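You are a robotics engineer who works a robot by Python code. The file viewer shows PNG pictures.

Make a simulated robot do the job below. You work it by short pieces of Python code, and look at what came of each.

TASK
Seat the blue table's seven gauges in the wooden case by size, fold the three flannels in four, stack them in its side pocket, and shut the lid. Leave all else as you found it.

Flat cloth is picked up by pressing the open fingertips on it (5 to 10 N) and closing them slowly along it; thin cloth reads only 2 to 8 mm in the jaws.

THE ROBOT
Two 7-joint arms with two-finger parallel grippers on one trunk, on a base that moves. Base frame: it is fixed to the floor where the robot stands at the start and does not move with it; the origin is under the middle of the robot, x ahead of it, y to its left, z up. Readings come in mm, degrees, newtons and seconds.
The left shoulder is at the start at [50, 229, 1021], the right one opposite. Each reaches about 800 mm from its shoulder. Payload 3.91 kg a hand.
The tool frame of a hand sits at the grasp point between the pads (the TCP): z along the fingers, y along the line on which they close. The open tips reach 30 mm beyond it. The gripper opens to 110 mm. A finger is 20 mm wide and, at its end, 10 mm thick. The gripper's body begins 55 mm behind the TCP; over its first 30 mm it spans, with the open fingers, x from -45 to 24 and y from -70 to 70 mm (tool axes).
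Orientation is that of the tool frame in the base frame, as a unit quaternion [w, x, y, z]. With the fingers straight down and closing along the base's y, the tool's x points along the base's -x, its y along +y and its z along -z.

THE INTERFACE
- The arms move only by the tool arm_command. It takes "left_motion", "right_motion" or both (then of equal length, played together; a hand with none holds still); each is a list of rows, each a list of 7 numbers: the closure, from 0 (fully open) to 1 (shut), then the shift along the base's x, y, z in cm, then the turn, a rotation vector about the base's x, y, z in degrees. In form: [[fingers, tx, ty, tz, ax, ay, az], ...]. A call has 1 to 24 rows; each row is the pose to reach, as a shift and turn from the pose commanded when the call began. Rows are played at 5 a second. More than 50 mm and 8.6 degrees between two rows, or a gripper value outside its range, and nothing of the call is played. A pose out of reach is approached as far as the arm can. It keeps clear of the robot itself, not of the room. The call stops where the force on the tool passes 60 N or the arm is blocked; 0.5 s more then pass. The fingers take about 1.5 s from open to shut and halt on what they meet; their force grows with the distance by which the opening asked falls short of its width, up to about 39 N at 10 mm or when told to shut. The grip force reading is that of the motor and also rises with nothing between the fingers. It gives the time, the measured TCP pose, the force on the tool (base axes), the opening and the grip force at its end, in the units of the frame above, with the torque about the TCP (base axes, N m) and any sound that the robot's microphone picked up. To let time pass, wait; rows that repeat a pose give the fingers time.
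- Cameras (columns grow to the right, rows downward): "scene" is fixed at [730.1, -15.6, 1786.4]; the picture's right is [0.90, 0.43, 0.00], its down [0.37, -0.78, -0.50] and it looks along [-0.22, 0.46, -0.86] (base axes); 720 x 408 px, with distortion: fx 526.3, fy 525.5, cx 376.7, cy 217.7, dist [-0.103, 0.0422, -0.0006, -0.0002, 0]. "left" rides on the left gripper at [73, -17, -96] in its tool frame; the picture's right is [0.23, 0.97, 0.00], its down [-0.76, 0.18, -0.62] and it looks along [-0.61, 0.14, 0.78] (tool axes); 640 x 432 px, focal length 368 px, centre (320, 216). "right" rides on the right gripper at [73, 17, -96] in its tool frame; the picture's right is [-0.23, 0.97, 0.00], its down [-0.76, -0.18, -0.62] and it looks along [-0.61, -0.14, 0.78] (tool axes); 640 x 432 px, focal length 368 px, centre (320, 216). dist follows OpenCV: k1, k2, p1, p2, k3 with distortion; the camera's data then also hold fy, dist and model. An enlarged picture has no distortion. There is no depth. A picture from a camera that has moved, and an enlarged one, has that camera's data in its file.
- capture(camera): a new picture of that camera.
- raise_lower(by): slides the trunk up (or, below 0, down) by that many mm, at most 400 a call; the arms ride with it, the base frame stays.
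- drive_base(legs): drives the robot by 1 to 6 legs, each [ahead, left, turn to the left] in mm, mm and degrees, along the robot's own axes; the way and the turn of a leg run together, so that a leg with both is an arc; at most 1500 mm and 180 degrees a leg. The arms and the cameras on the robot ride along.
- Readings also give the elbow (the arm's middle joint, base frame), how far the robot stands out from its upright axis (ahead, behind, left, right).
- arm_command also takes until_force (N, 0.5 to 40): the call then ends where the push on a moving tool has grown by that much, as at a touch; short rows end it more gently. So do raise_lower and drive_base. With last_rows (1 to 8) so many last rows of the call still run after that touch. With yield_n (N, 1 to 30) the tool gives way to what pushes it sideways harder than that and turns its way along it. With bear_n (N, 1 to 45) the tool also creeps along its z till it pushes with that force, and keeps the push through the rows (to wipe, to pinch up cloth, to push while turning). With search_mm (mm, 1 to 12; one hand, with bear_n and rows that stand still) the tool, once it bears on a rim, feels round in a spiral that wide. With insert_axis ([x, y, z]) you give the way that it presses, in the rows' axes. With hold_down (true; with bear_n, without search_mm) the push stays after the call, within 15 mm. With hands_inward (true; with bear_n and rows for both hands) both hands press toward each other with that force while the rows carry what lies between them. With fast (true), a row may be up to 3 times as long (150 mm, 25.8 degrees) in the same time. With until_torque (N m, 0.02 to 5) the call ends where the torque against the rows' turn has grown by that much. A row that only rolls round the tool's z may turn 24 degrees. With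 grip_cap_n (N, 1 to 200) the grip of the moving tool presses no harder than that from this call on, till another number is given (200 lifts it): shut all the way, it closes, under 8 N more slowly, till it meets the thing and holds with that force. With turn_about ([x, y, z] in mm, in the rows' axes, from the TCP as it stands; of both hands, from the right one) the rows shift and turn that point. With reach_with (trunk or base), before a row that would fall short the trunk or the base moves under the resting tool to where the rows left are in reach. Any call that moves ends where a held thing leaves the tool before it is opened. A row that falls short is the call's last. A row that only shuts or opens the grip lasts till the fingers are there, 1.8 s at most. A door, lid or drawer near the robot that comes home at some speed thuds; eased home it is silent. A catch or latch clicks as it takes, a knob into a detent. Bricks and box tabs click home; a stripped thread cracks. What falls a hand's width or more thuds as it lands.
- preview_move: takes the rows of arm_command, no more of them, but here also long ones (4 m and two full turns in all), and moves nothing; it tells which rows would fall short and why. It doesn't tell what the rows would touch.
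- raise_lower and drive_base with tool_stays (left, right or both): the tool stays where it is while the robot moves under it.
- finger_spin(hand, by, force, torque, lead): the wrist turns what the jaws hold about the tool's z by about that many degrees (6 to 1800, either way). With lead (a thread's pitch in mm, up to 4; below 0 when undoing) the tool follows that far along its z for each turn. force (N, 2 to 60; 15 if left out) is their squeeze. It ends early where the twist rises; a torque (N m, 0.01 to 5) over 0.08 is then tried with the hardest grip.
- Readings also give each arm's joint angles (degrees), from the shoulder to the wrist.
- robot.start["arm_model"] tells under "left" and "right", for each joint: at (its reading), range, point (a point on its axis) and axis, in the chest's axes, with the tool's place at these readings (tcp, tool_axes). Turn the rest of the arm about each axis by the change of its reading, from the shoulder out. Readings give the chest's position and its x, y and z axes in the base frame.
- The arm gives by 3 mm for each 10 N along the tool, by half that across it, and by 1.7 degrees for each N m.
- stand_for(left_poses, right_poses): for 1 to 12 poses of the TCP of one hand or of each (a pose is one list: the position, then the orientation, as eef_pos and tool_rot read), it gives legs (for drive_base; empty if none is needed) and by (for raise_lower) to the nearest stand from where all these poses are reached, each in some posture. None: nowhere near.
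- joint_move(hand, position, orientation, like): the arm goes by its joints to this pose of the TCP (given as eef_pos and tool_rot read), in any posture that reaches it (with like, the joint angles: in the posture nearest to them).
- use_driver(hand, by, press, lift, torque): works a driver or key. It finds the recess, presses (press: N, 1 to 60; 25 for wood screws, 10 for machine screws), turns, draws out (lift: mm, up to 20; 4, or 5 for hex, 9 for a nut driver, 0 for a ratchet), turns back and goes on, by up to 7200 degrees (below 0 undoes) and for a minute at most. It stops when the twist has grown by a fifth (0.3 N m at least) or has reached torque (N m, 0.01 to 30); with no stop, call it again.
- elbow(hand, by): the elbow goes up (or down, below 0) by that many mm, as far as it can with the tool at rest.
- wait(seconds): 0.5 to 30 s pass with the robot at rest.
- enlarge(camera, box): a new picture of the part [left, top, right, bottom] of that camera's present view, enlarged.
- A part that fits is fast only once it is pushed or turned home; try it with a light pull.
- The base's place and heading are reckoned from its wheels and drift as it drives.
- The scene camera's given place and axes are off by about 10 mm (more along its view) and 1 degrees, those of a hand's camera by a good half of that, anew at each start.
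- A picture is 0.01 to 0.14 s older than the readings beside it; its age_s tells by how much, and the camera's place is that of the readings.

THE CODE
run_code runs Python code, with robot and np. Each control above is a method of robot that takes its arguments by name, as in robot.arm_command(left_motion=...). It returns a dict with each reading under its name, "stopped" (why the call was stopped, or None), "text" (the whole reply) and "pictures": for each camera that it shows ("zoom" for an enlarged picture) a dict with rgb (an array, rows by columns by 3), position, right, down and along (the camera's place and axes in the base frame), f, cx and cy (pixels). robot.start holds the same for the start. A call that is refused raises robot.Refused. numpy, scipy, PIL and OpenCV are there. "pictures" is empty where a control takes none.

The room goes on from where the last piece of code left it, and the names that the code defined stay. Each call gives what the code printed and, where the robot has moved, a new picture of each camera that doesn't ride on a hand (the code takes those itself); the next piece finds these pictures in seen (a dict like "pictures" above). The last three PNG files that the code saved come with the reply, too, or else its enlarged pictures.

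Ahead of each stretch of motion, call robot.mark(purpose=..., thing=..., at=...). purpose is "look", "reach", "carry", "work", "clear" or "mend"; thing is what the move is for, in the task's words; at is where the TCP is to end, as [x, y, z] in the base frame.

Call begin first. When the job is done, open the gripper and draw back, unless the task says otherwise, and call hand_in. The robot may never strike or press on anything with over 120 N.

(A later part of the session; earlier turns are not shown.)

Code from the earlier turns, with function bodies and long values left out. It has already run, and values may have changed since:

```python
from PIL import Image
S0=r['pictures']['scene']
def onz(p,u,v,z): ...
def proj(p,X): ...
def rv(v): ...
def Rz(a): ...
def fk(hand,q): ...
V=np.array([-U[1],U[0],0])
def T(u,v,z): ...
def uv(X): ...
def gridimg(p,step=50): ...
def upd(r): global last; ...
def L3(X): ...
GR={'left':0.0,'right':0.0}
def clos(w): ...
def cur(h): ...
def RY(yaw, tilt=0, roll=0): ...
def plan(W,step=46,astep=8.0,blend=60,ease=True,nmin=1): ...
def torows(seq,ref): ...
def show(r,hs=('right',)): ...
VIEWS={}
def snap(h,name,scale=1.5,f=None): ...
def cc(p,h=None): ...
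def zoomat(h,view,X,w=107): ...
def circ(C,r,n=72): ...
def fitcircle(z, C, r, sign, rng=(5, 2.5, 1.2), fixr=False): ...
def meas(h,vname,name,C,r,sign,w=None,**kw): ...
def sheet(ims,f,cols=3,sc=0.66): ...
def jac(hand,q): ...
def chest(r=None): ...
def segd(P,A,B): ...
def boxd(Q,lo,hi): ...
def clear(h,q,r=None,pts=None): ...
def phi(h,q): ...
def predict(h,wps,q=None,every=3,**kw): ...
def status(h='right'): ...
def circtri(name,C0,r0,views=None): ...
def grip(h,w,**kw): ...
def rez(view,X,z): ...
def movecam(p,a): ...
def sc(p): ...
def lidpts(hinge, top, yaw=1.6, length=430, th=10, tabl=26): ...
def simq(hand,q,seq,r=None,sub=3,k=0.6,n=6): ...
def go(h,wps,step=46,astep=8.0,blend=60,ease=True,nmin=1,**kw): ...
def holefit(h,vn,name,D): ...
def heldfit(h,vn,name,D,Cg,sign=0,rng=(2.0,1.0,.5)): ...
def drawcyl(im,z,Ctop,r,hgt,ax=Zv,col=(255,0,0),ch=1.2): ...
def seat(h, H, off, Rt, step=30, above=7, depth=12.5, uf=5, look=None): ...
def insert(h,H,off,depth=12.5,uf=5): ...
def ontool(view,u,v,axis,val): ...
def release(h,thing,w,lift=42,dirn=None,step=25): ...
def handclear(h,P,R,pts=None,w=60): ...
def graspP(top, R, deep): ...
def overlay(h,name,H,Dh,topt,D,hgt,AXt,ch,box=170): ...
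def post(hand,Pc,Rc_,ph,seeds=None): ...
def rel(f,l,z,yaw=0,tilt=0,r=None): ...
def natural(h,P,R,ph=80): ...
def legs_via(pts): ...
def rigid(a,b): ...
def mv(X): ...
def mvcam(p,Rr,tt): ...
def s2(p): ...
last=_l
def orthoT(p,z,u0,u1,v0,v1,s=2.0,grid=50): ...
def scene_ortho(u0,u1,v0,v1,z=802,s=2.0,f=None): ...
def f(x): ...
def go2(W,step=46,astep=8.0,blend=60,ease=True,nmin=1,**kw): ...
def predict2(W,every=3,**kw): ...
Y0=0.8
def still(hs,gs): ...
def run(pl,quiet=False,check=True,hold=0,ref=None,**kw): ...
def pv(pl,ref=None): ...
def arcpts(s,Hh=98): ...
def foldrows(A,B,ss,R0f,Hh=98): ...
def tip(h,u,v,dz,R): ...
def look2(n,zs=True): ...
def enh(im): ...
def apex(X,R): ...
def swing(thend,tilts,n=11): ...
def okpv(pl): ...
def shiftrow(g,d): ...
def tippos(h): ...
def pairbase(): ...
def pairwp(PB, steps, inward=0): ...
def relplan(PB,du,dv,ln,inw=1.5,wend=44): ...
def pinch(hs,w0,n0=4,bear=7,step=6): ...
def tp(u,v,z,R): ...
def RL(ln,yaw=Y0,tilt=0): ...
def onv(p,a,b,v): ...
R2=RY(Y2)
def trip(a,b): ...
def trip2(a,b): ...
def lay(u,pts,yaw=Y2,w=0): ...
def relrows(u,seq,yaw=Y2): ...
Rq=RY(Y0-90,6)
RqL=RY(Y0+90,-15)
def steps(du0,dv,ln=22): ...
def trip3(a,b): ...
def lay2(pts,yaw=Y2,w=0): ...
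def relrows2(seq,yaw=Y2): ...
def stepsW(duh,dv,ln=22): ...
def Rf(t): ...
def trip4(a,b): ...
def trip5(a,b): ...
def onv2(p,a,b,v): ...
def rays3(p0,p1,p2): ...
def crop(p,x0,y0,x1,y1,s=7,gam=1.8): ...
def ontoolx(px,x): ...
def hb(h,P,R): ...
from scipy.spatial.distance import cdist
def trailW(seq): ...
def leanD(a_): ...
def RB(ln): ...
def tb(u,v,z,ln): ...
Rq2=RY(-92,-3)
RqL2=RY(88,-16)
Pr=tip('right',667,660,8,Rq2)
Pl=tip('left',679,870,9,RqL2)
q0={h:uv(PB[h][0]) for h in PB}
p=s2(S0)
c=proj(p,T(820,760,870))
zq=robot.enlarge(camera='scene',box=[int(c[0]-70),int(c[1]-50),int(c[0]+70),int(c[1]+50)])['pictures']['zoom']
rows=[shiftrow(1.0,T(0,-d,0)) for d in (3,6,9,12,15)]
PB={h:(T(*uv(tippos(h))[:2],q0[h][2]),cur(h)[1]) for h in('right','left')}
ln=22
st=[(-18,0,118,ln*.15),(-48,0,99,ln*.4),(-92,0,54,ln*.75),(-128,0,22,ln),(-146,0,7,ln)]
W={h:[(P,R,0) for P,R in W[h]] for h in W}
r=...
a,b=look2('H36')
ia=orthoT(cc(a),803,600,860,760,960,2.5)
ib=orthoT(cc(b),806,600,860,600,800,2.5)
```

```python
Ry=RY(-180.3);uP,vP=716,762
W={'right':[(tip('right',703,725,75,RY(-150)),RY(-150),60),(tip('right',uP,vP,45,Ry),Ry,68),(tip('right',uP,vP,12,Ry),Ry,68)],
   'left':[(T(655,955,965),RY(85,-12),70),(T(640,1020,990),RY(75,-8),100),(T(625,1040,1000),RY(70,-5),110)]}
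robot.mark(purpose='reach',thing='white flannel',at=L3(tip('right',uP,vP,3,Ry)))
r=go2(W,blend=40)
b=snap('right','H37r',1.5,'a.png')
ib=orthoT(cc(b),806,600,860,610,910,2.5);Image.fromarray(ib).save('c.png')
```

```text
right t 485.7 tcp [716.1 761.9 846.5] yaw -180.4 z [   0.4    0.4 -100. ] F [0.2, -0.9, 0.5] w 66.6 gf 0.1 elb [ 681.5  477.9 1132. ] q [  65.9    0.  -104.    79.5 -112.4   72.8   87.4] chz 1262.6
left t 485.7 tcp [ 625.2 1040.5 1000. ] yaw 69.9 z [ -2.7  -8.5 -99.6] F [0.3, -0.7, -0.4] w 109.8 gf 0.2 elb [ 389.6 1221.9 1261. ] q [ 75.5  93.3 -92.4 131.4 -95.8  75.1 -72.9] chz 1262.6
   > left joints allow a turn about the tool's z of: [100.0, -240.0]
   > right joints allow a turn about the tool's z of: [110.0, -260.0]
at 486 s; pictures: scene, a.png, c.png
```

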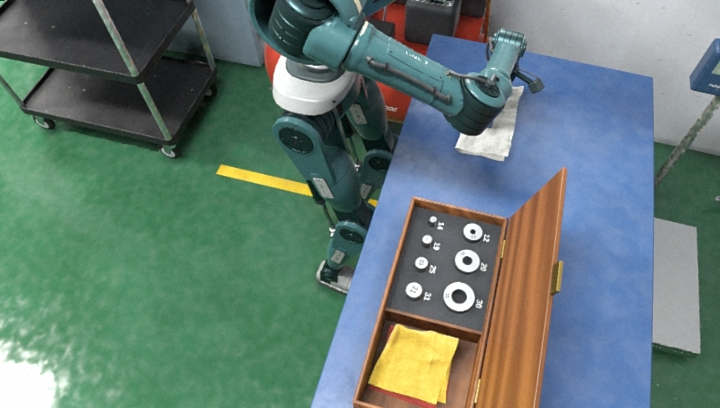

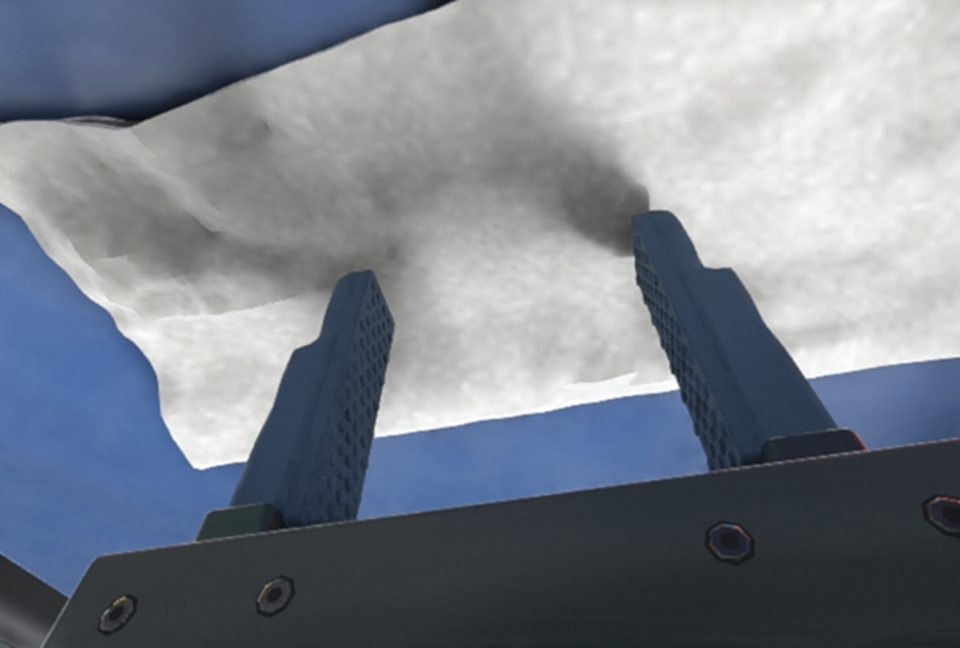

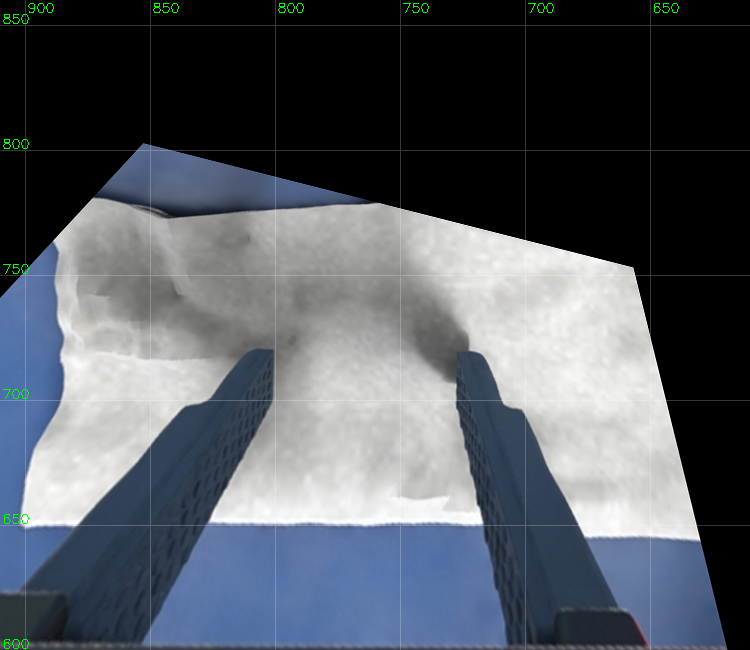

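```python
robot.mark(purpose='work',thing='white flannel',at=L3(tip('right',uP,vP,2,Ry)))
r=pinch(['right'],67,n0=6,bear=8,step=5)
print(uv(tippos('right')))
b=snap('right','H38r',1.5,'a.png')
p=s2(S0);c=proj(p,T(745,762,815))
zq=robot.enlarge(camera='scene',box=[int(c[0]-55),int(c[1]-40),int(c[0]+55),int(c[1]+40)])['pictures']['zoom'];x=zq['rgb'].astype(float);x=255*(x/255)**1.4
Image.fromarray(x.astype(np.uint8)).resize((1080,616)).save('b.png')
```

```text
right t 503.0 tcp [716.4 762.6 836. ] yaw -180.2 z [   0.2   -0.2 -100. ] F [0.4, -1.3, 7.2] w 8.2 gf 7.7 elb [ 679.1  482.5 1126. ] q [  64.7   -0.8 -104.5   77.3 -112.8   72.1   86.3] chz 1262.6
   > left_mean force: [0.44, -0.67, -0.25]
   > right_mean force: [0.55, -1.05, 7.58]
   > right joints allow a turn about the tool's z of: [110.0, -260.0]
[716.5 762.5 806. ]
at 503 s; pictures: scene, a.png, b.png
```

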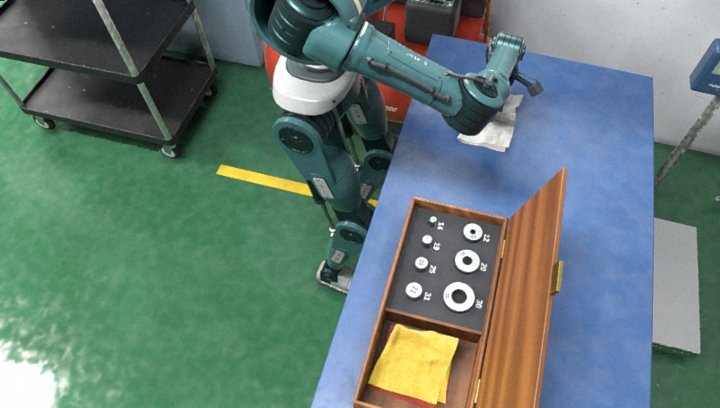

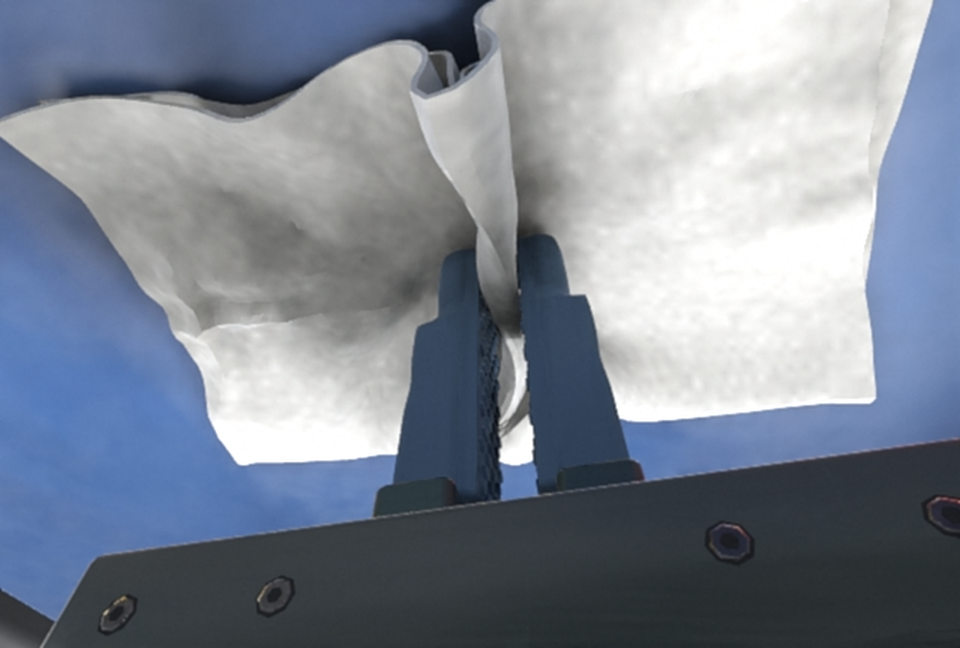

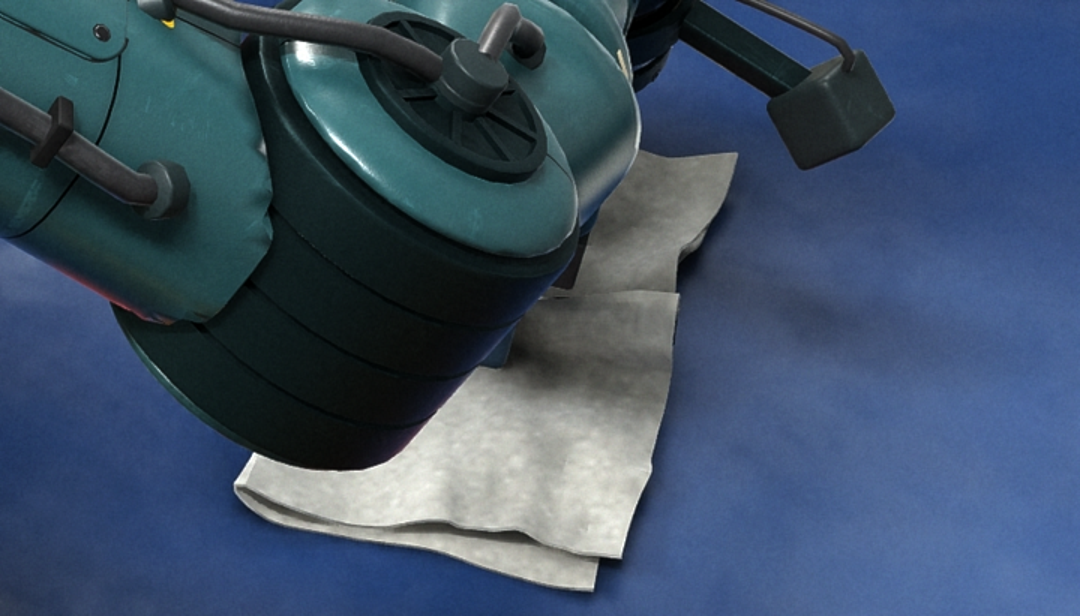

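```python
P,R=cur('right')
robot.mark(purpose='work',thing='white flannel',at=L3(T(712,740,985)))
r=go('right',[(P+T(0,0,62),R,0)],step=16)
b=snap('right','H39r',1.5,'a.png')
zq=robot.enlarge(camera='scene',box=[int(c[0]-55),int(c[1]-45),int(c[0]+55),int(c[1]+35)])['pictures']['zoom'];x=zq['rgb'].astype(float);x=255*(x/255)**1.4
Image.fromarray(x.astype(np.uint8)).resize((1080,616)).save('b.png')
```

```text
right t 504.5 tcp [715.9 761.5 894.4] yaw -180.2 z [   0.2   -0.2 -100. ] F [0.2, -0.7, 0.2] w 3.4 gf 35.6 elb [ 691.   470.4 1153.9] q [  70.2    1.5 -100.7   85.5 -109.4   78.    89.2] chz 1262.6
   > right joints allow a turn about the tool's z of: [110.0, -260.0]
at 504 s; pictures: scene, a.png, b.png
```

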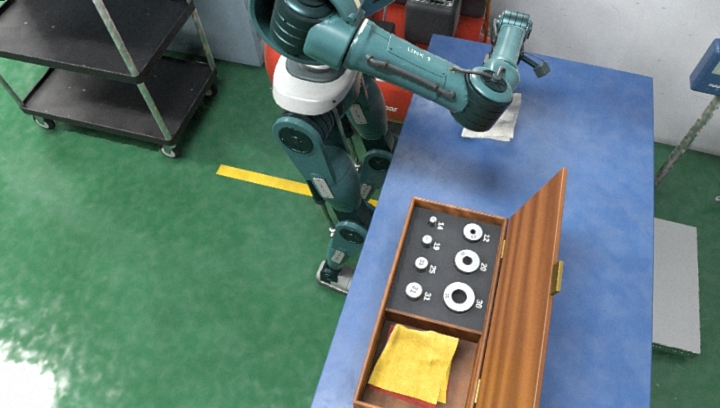

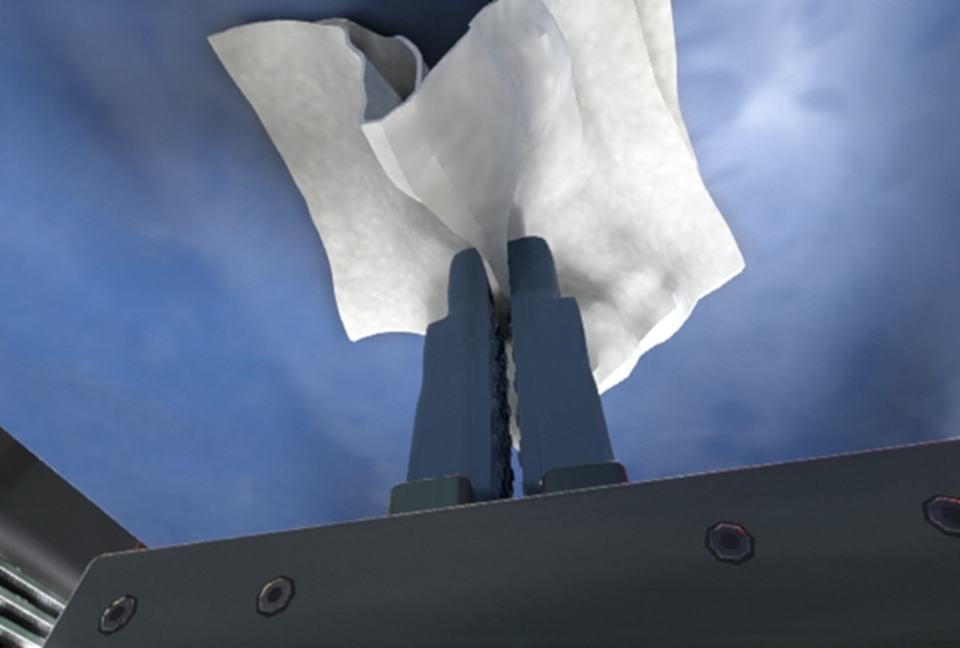

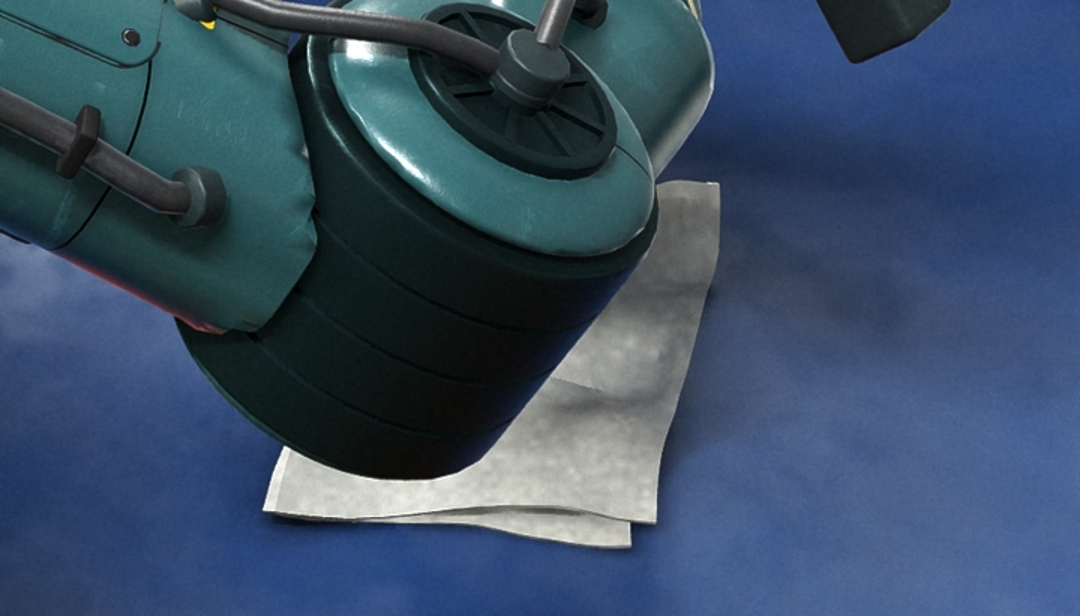

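```python
P,R=cur('right')
wps=[(P+T(0,-3,60),R,0),(T(710,690,1022),RY(-180),0)]
robot.mark(purpose='work',thing='white flannel',at=L3(wps[-1][0]))
r=go('right',wps,step=24,blend=40)
b=snap('right','H40r',1.5,'a.png')
p=s2(S0);c=proj(p,T(715,700,920))
zq=robot.enlarge(camera='scene',box=[int(c[0]-70),int(c[1]-50),int(c[0]+70),int(c[1]+50)])['pictures']['zoom'];Image.fromarray(zq['rgb']).save('b.png')
```

```text
right t 506.6 tcp [ 709.8  690.1 1022. ] yaw -180.2 z [   0.1    0.6 -100. ] F [0.3, -0.9, 0.5] w 3.4 gf 35.7 elb [ 701.5  388.4 1219. ] q [ 81.7  16.8 -90.9 107.9 -98.6  89.   92.4] chz 1262.6
   > right joints allow a turn about the tool's z of: [80.0, -260.0]
at 507 s; pictures: scene, a.png, b.png
```

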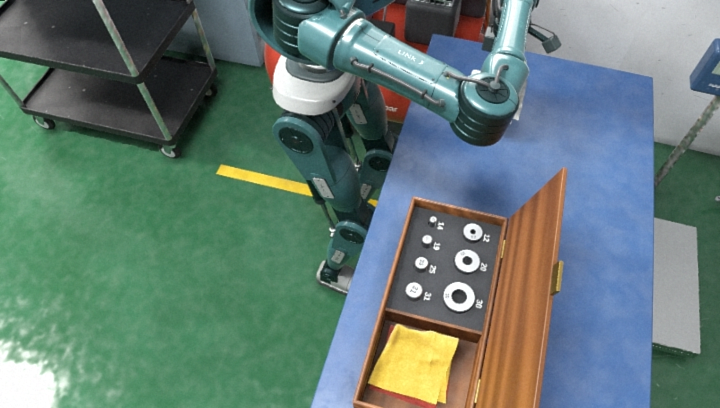

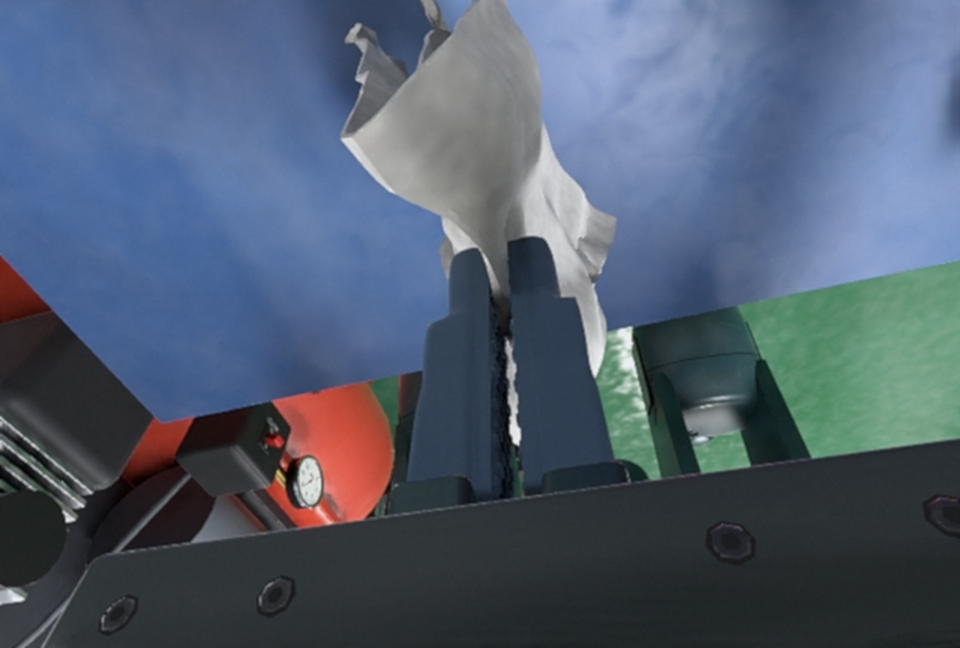

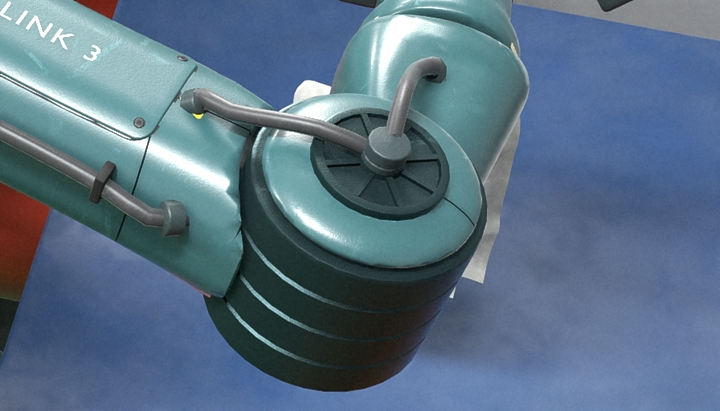

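```python
wps=[(T(704,560,1060),RY(-180),0),(T(700,200,1060),R2,0),(T(699,75,1035),R2,0)]
robot.mark(purpose='carry',thing='white flannel',at=L3(wps[-1][0]))
r=go('right',wps,step=36)
b=snap('right','H41r',1.5,'a.png')
z1=robot.enlarge(camera='scene',box=[350,310,490,408])['pictures']['zoom'];x=z1['rgb'].astype(float);x=255*(x/255)**1.3;Image.fromarray(x.astype(np.uint8)).resize((1200,700)).save('b.png');zs=s2(z1)
```

```text
right t 511.5 tcp [ 699.4   74.7 1034.7] yaw -179.0 z [  -0.4    0.2 -100. ] F [0.1, -0.9, 0.2] w 3.4 gf 35.7 elb [ 409.9  143.1 1264. ] q [ 75.3  93.1 -83.1  82.7 -88.2  82.6 -10.4] chz 1262.4
   > right joints allow a turn about the tool's z of: [180.0, -160.0]
at 512 s; pictures: scene, a.png, b.png
```

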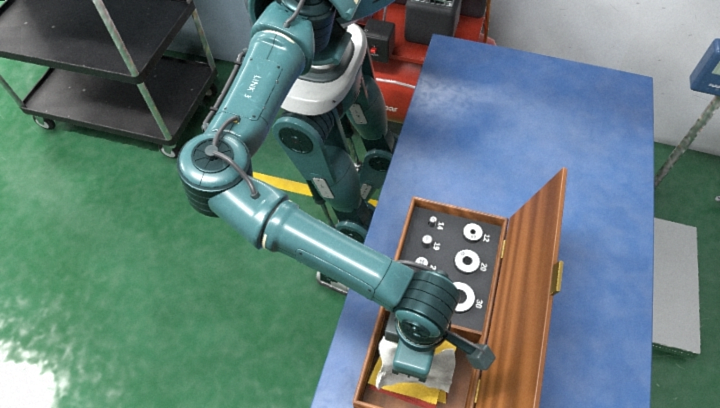

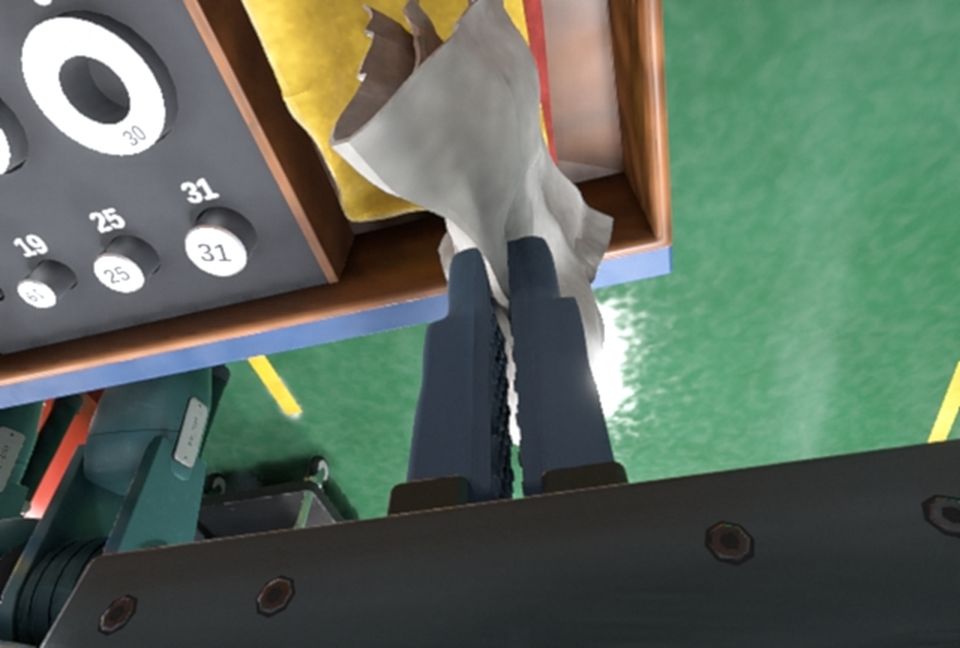

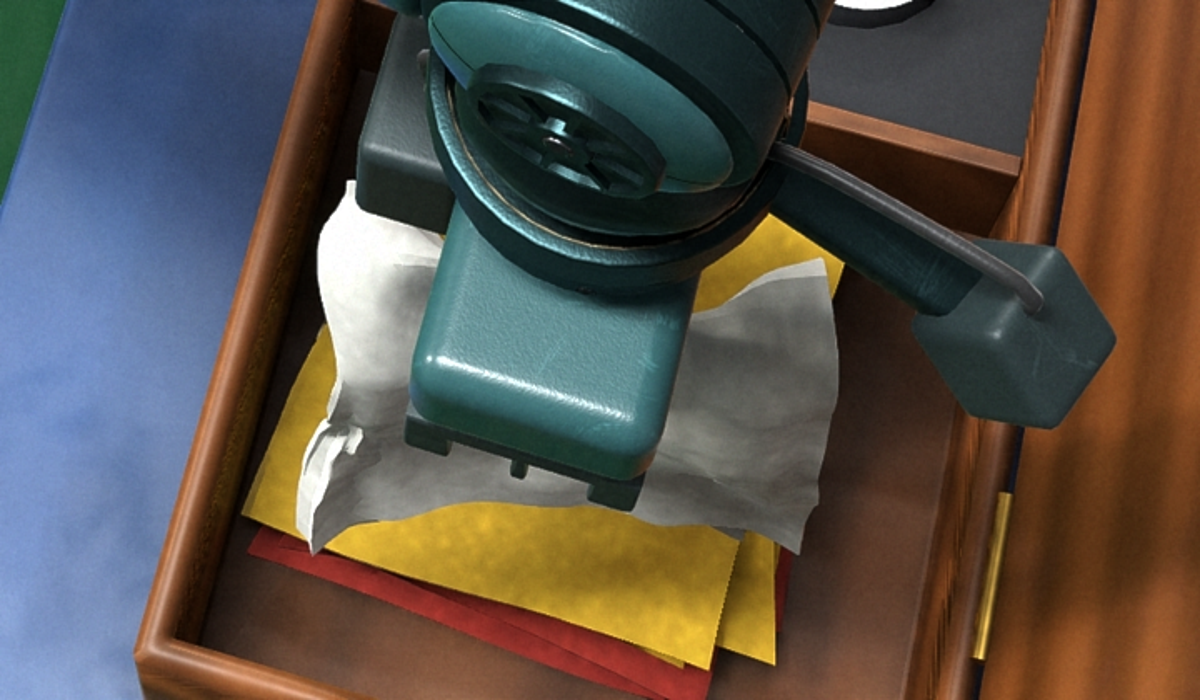

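```python
g=cc(VIEWS['H41r']);k=720/1200
print('near bottom',trip3((313,553),(613,216)),'far top',trip3((822,259),(333,146)),'near top',trip3((348,181),(516,445)))
for z in(885,900,915):print(z,uv(onz(zs,800*k,553*411/700,z)),uv(onz(g,365/1.5,8/1.5,z)),uv(onz(g,410/1.5,5/1.5,z)))
```

```text
near bottom (array([655.6,  32.9, 908.3]), [0.1, 0.1]) far top (array([ 752.6,   94.3, 1039.3]), [0.2, 0.2]) near top (array([ 648.7,   85. , 1021. ]), [2.6, 2.6])
885 [770.3  72.  885. ] [753.  115.8 885. ] [750.1  98.6 885. ]
900 [769.4  68.3 900. ] [754.7 112.5 900. ] [752.   96.4 900. ]
915 [768.5  64.6 915. ] [756.3 109.3 915. ] [753.8  94.2 915. ]
at 512 s; pictures: none, as the robot has not moved
```

```python
pts=[(695,58,952,0,0),(694,16,929,0,0),(694,16,916,0,0),(694,40,912,2,0),(694,68,903,5,0),(694,95,886,8,0),(694,120,868,11,0),(694,138,855,13,0),(694,145,850,16,0)]
wps=lay2(pts)
pl=plan({'right':wps},step=16,blend=12);print(len(pl['right']))
robot.mark(purpose='carry',thing='white flannel',at=L3(wps[-1][0]))
r=run(pl)
a=snap('right','H42r',1.5,'a.png')
z1=robot.enlarge(camera='scene',box=[350,310,490,408])['pictures']['zoom'];x=z1['rgb'].astype(float);x=255*(x/255)**1.3;Image.fromarray(x.astype(np.uint8)).resize((1200,700)).save('b.png');zs=s2(z1)
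```

```text
18
right t 516.8 tcp [694.2 154.3 878.7] yaw -179.3 z [  0.6 -28.  -96. ] F [0.7, -1.0, 0.0] w 3.4 gf 35.0 elb [ 453.4  148.8 1232. ] q [  58.4   83.4  -93.7   97.7 -117.1   62.1   26.7] chz 1262.4
   > right joints allow a turn about the tool's z of: [140.0, -200.0]
at 518 s; pictures: scene, a.png, b.png
```

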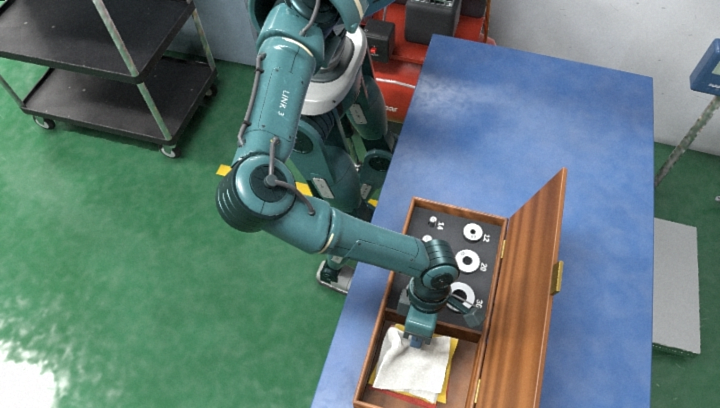

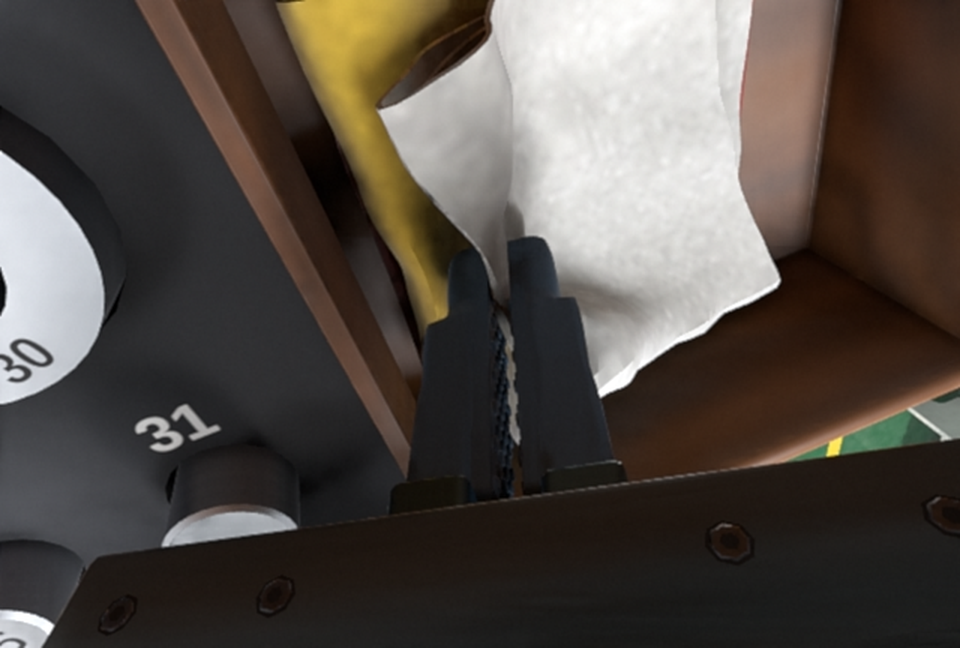

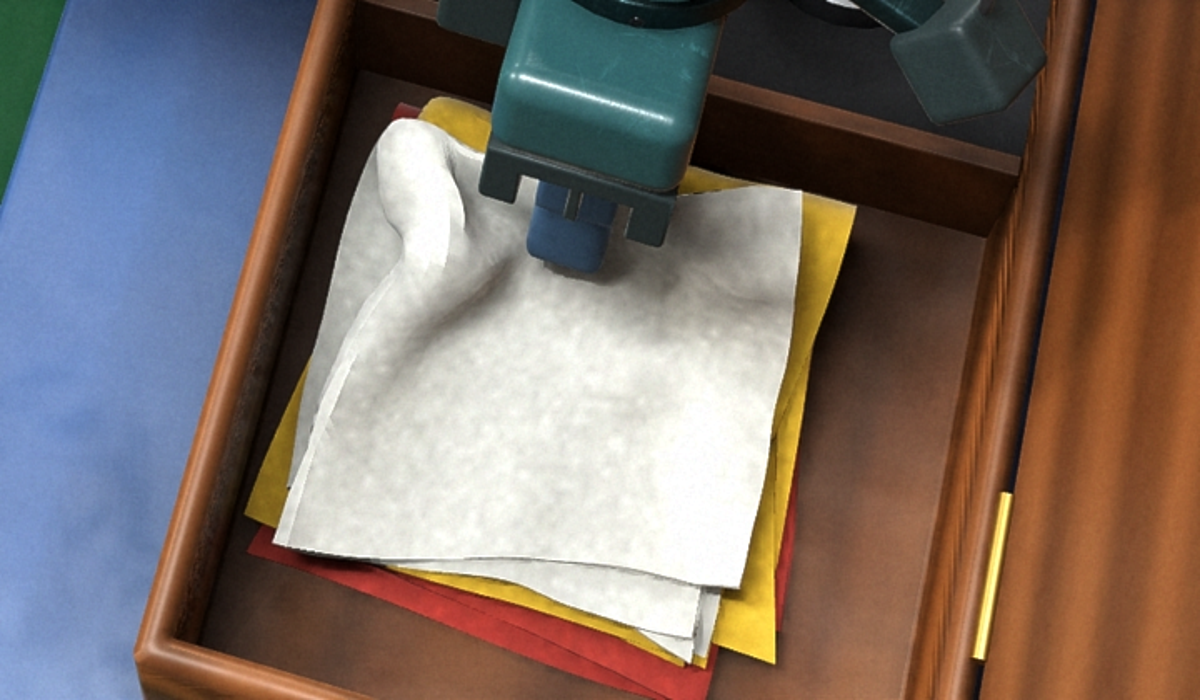

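```python
seq=[(694,145,851,16,0,12),(694,145,853,16,0,20),(694,151,864,15,0,21),(694,161,878,12,0,21),(694,172,897,8,0,22),(694,176,925,3,0,30),(692,182,955,0,0,38),(690,200,975,0,0,42)]
pl=relrows2(seq)
robot.mark(purpose='clear',thing='white flannel',at=L3(pl['right'][-1][0]))
r=run(pl)
a=snap('right','H43r',1.5,'a.png')
z1=robot.enlarge(camera='scene',box=[350,310,490,408])['pictures']['zoom'];x=z1['rgb'].astype(float);x=255*(x/255)**1.3;Image.fromarray(x.astype(np.uint8)).resize((1200,700)).save('b.png');zs=s2(z1)
```

```text
right t 519.9 tcp [ 689.8  199.9 1005.6] yaw -179.0 z [  -0.4   -0.2 -100. ] F [0.2, -0.6, 0.2] w 41.8 gf 0.0 elb [ 404.   143.1 1267. ] q [ 67.   94.4 -80.8 108.1 -92.8  76.7  14.3] chz 1262.4
   > right joints allow a turn about the tool's z of: [150.0, -180.0]
at 520 s; pictures: scene, a.png, b.png
```

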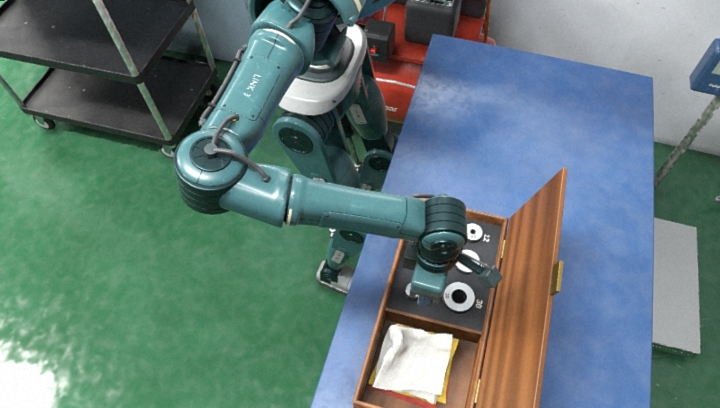

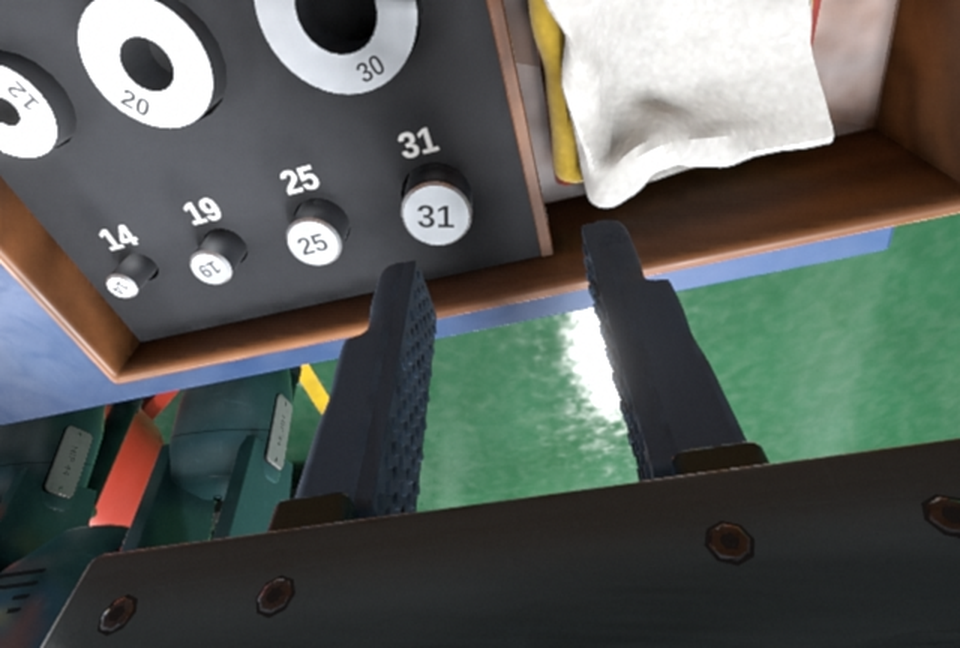

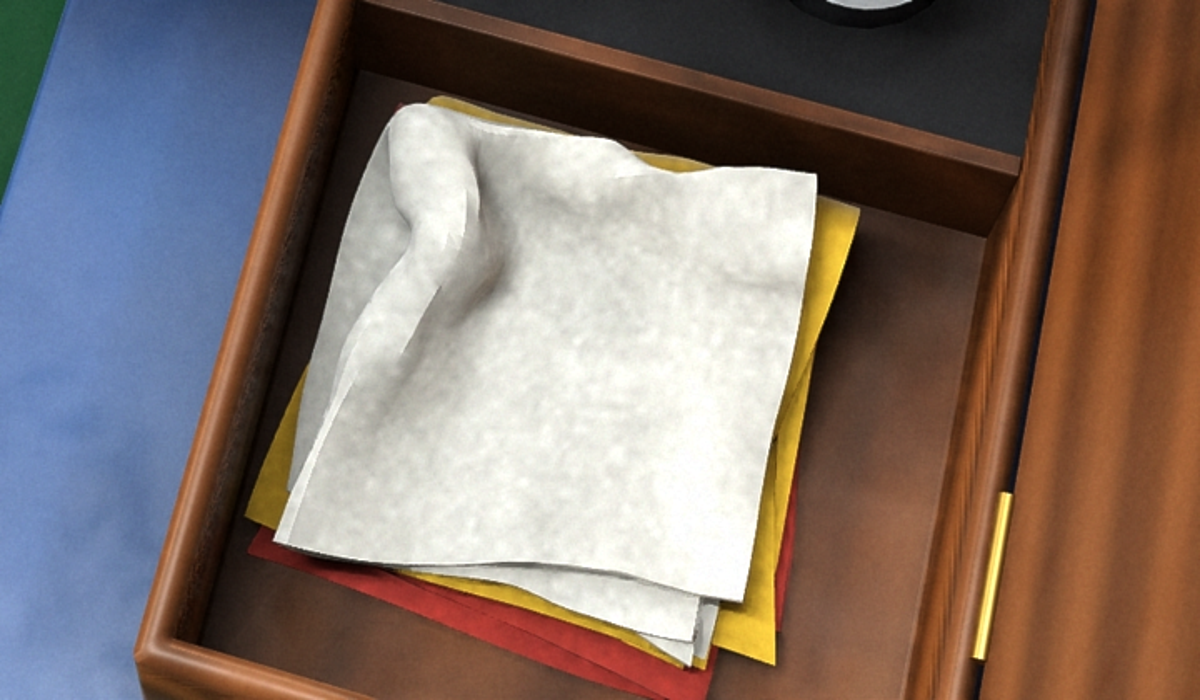

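```python
g=cc(VIEWS['H43r'])
print('corner',trip3((415,104),(600,207)),trip3((410,125),(610,207)),trip3((400,160),(628,200)))
print('ridge',trip3((412,230),(665,175)),trip3((440,220),(660,165)),trip3((380,290),(700,167)))
print('hem',trip3((274,541),(832,141)))
g2=cc(VIEWS['H42r']);
z3=robot.enlarge(camera='right',box=[330,0,600,180])['pictures']['zoom'];x=z3['rgb'].astype(float);x=255*(x/255)**2
Image.fromarray(x.astype(np.uint8)).resize((1280,864)).save('a.png')
p=s2(S0)
zl=robot.enlarge(camera='scene',box=[480,150,600,408])['pictures']['zoom'];Image.fromarray(gridimg(zl)).resize((1440,822)).save('b.png')
```

```text
corner (array([646. , 160.8, 867.4]), [0.9, 0.9]) (array([645.6, 155.7, 867.1]), [1.9, 1.9]) (array([645.3, 147. , 863.3]), [1.8, 1.8])
ridge (array([653.3, 130. , 862.1]), [1.8, 1.8]) (array([660.2, 133.2, 866.2]), [1.5, 1.5]) (array([649.7, 113.4, 855.9]), [0.8, 0.8])
hem (array([639.9,  47.6, 838.5]), [0.4, 0.4])
at 520 s; pictures: a.png, b.png
```

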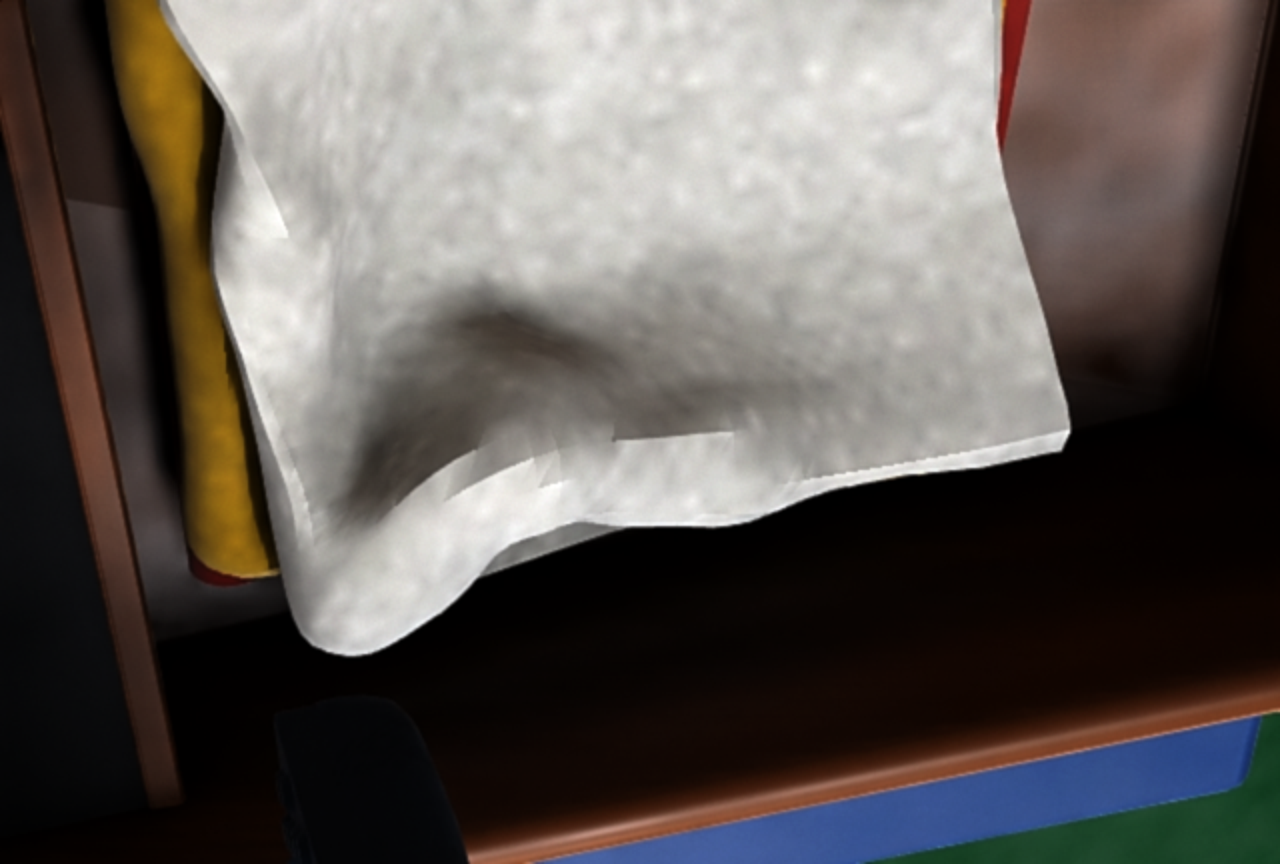

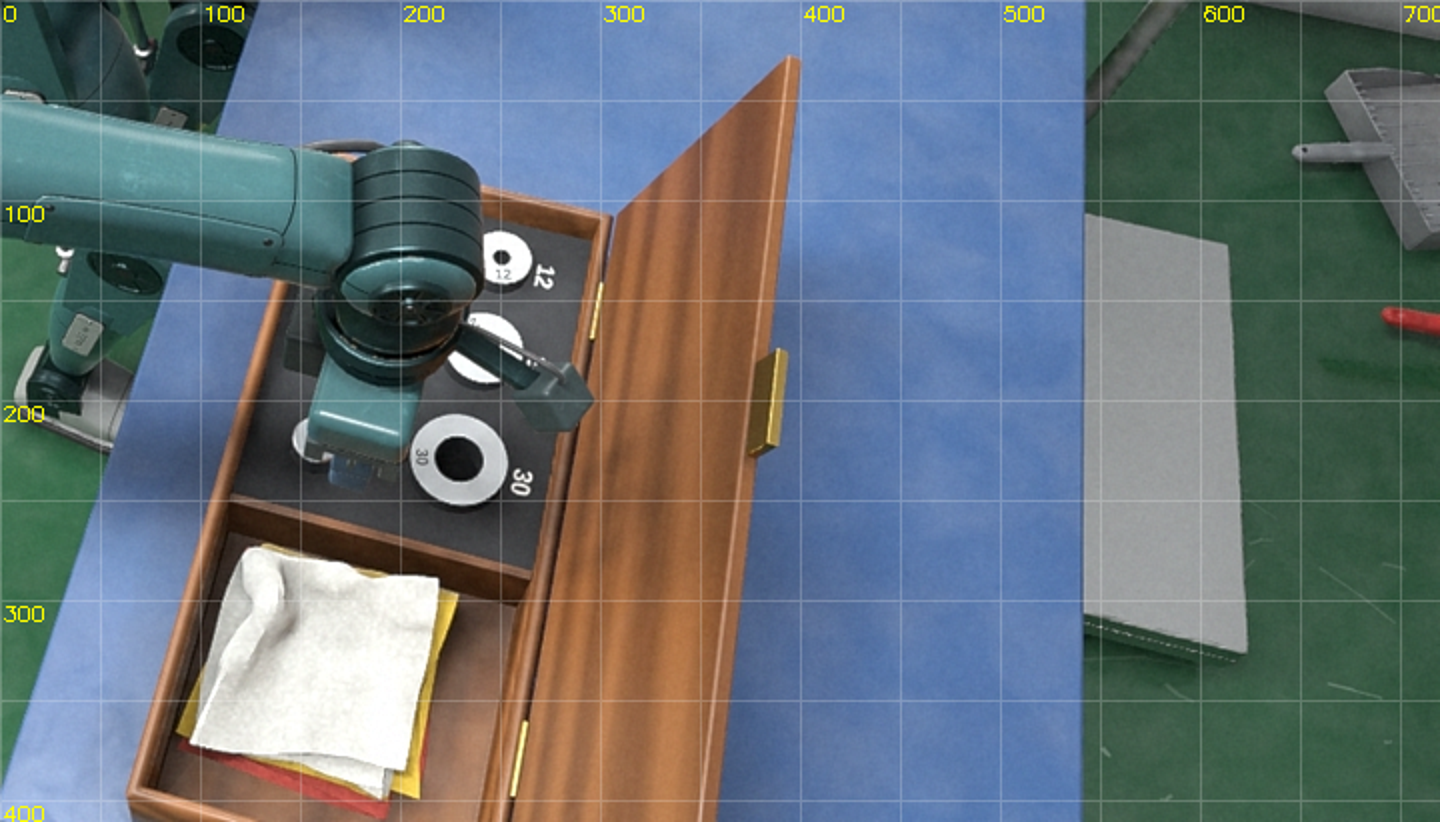

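```python
HU,HZ,TV=811.0,885.0,220.0
def lidpose(th,r_tip,lag,yaw=-90,off=4.0,HU=HU,HZ=HZ,v=TV):
    # th: lid angle (0 shut), lag: hand's angle minus lid's
    d=np.array([-np.cos(np.radians(th)),np.sin(np.radians(th))]);n=np.array([np.sin(np.radians(th)),np.cos(np.radians(th))])
    q=np.array([HU,HZ])+d*r_tip+n*off;t=T(q[0],v,q[1])
    R=Rz(Y0)@rv(V*(th+lag-90))@RY(yaw)
    return t-R@[0,0,30],R
P_,R_=lidpose(106,215,0);print(uv(P_),uv(R_@[0,0,100]));P_,R_=lidpose(0,215,0);print(uv(P_),uv(R_@[0,0,100]))
for yaw in(-90,-270):
  for l0,l1 in((0,0),(-6,15),(-6,25)):
    seq=[(T(700,210,1090),RY((yaw-180)/2),0.8),(T(790,220,1165),RY(yaw),0.8),(*lidpose(106,255,l0,yaw),0.8)]+[(*lidpose(th,215,l0+(l1-l0)*(106-th)/106,yaw),0.8) for th in np.linspace(106,0,12)]
    print(yaw,l0,l1,robot.preview_move(right_motion=torows(seq,cur('right')))['text'][:230])
    qs=simq('right',last['right_joint angles'],[s for s in seq for _ in range(3)]);print('   ',qs[11].round(),qs[26].round(),qs[-1].round())
```

```text
[ 882.4  220.1 1119.4] [-27.6  -0.4 -96.1]
[566.  219.6 889. ] [100.    1.4  -0. ]
-90 0 0 every row is in reach
    [ 93.  45. -88.  42. -93. 111. -93.] [ 91. 116. -92. 129. -99.  58. -74.] [  41.   72. -146.   95.  -79. -107. -105.]
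-90 -6 15 every row is in reach
    [ 92.  51. -84.  53. -93. 107. -88.] [ 88. 114. -89. 128. -97.  61. -74.] [  99.  130. -147.  110. -122.  -41.  -98.]
-90 -6 25 every row is in reach
    [ 92.  51. -84.  53. -93. 107. -88.] [ 89. 111. -87. 126. -96.  68. -73.] [  97.  133. -147.  115. -121.  -24.  -97.]
-270 0 0 every row is in reach
    [ 93.  45. -88.  42. -93. 111.  87.] [ 91. 116. -92. 129. -99.  58. 106.] [  33.   75. -135.   95.  -83. -104.   74.]
-270 -6 15 every row is in reach
    [ 92.  51. -84.  53. -93. 107.  92.] [ 88. 114. -89. 128. -97.  61. 106.] [  96.  125. -147.  111. -116.  -46.   78.]
-270 -6 25 every row is in reach
    [ 92.  51. -84.  53. -93. 107.  92.] [ 89. 111. -87. 126. -96.  68. 107.] [  96.  131. -147.  115. -118.  -25.   81.]
at 520 s; pictures: scene
```

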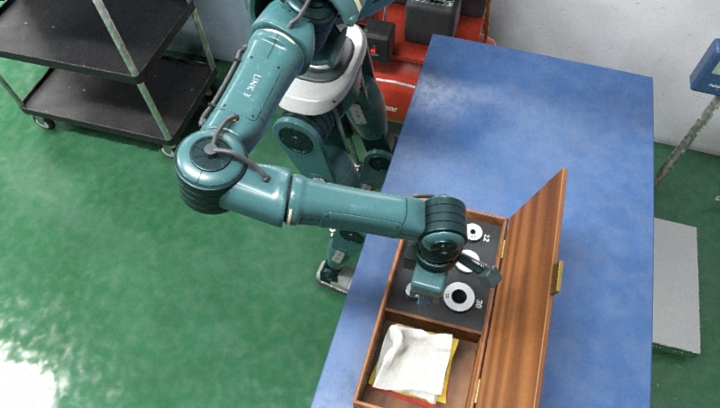

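```python
o,Rc=chest()
for l0,l1,yw in((-6,25,0),(-6,40,0),(-6,50,0)):
    seq=[(T(700,210,1090),RY(-135),0.8),(T(790,220,1165),RY(-90),0.8),(*lidpose(106,255,l0),0.8)]
    ths=np.linspace(106,0,19);seq+=[(*lidpose(th,215,l0+(l1-l0)*(106-th)/106),0.8) for th in ths]
    qs=simq('right',last['right_joint angles'],[s for s in seq[:3] for _ in range(5)]+seq[3:])[15:]
    print(l0,l1)
    for th,q_ in list(zip(ths,qs))[::3]:
        J=fk('right',q_)[2];print('  %3.0f'%th,q_.round(),'elb',uv(o+Rc@J[3]).round(),'wr',uv(o+Rc@J[5]).round())
```

```text
-6 25
  106 [ 93.  51. -86.  53. -92. 106. -88.] elb [ 614.  227. 1275.] wr [ 912.  221. 1307.]
   88 [ 95.  74. -86.  88. -90.  97. -76.] elb [ 508.  162. 1273.] wr [ 799.  220. 1320.]
   71 [ 93.  95. -86. 113. -92.  83. -72.] elb [ 398.  143. 1263.] wr [ 687.  219. 1302.]
   53 [ 90. 116. -92. 129. -98.  62. -75.] elb [ 288.  164. 1261.] wr [ 583.  219. 1254.]
   35 [  89.  133. -109.  136. -109.   36.  -83.] elb [ 207.  211. 1261.] wr [ 497.  218. 1181.]
   18 [  89.  138. -131.  130. -117.    6.  -92.] elb [ 183.  233. 1254.] wr [ 433.  218. 1088.]
    0 [  97.  133. -147.  115. -121.  -24.  -98.] elb [ 207.  214. 1221.] wr [ 420.  194. 1010.]
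-6 40
  106 [ 93.  51. -86.  53. -92. 106. -88.] elb [ 614.  227. 1275.] wr [ 912.  221. 1307.]
   88 [ 95.  73. -86.  86. -89.  99. -76.] elb [ 517.  165. 1274.] wr [ 809.  220. 1320.]
   71 [ 94.  92. -86. 109. -90.  88. -72.] elb [ 418.  143. 1265.] wr [ 705.  220. 1306.]
   53 [ 91. 111. -90. 126. -95.  72. -74.] elb [ 316.  155. 1261.] wr [ 610.  219. 1266.]
   35 [  88.  127. -103.  134. -105.   49.  -79.] elb [ 235.  191. 1264.] wr [ 528.  219. 1203.]
   18 [  88.  135. -123.  133. -119.   25.  -83.] elb [ 198.  218. 1260.] wr [ 466.  218. 1123.]
    0 [  98.  137. -145.  122. -128.    4.  -88.] elb [ 191.  230. 1215.] wr [ 428.  218. 1030.]
-6 50
  106 [ 93.  51. -86.  53. -92. 106. -88.] elb [ 614.  227. 1275.] wr [ 912.  221. 1307.]
   88 [ 96.  72. -87.  84. -89. 100. -77.] elb [ 523.  168. 1275.] wr [ 815.  220. 1320.]
   71 [ 95.  89. -87. 107. -90.  92. -72.] elb [ 430.  144. 1266.] wr [ 718.  220. 1308.]
   53 [ 92. 107. -89. 123. -94.  78. -73.] elb [ 336.  150. 1261.] wr [ 628.  219. 1272.]
   35 [  88.  122.  -99.  133. -102.   58.  -77.] elb [ 257.  178. 1265.] wr [ 551.  219. 1215.]
   18 [  85.  130. -117.  133. -116.   35.  -79.] elb [ 220.  201. 1268.] wr [ 492.  218. 1141.]
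    0 [  95.  132. -139.  125. -133.   17.  -77.] elb [ 208.  212. 1230.] wr [ 455.  218. 1058.]
at 520 s; pictures: none, as the robot has not moved
```

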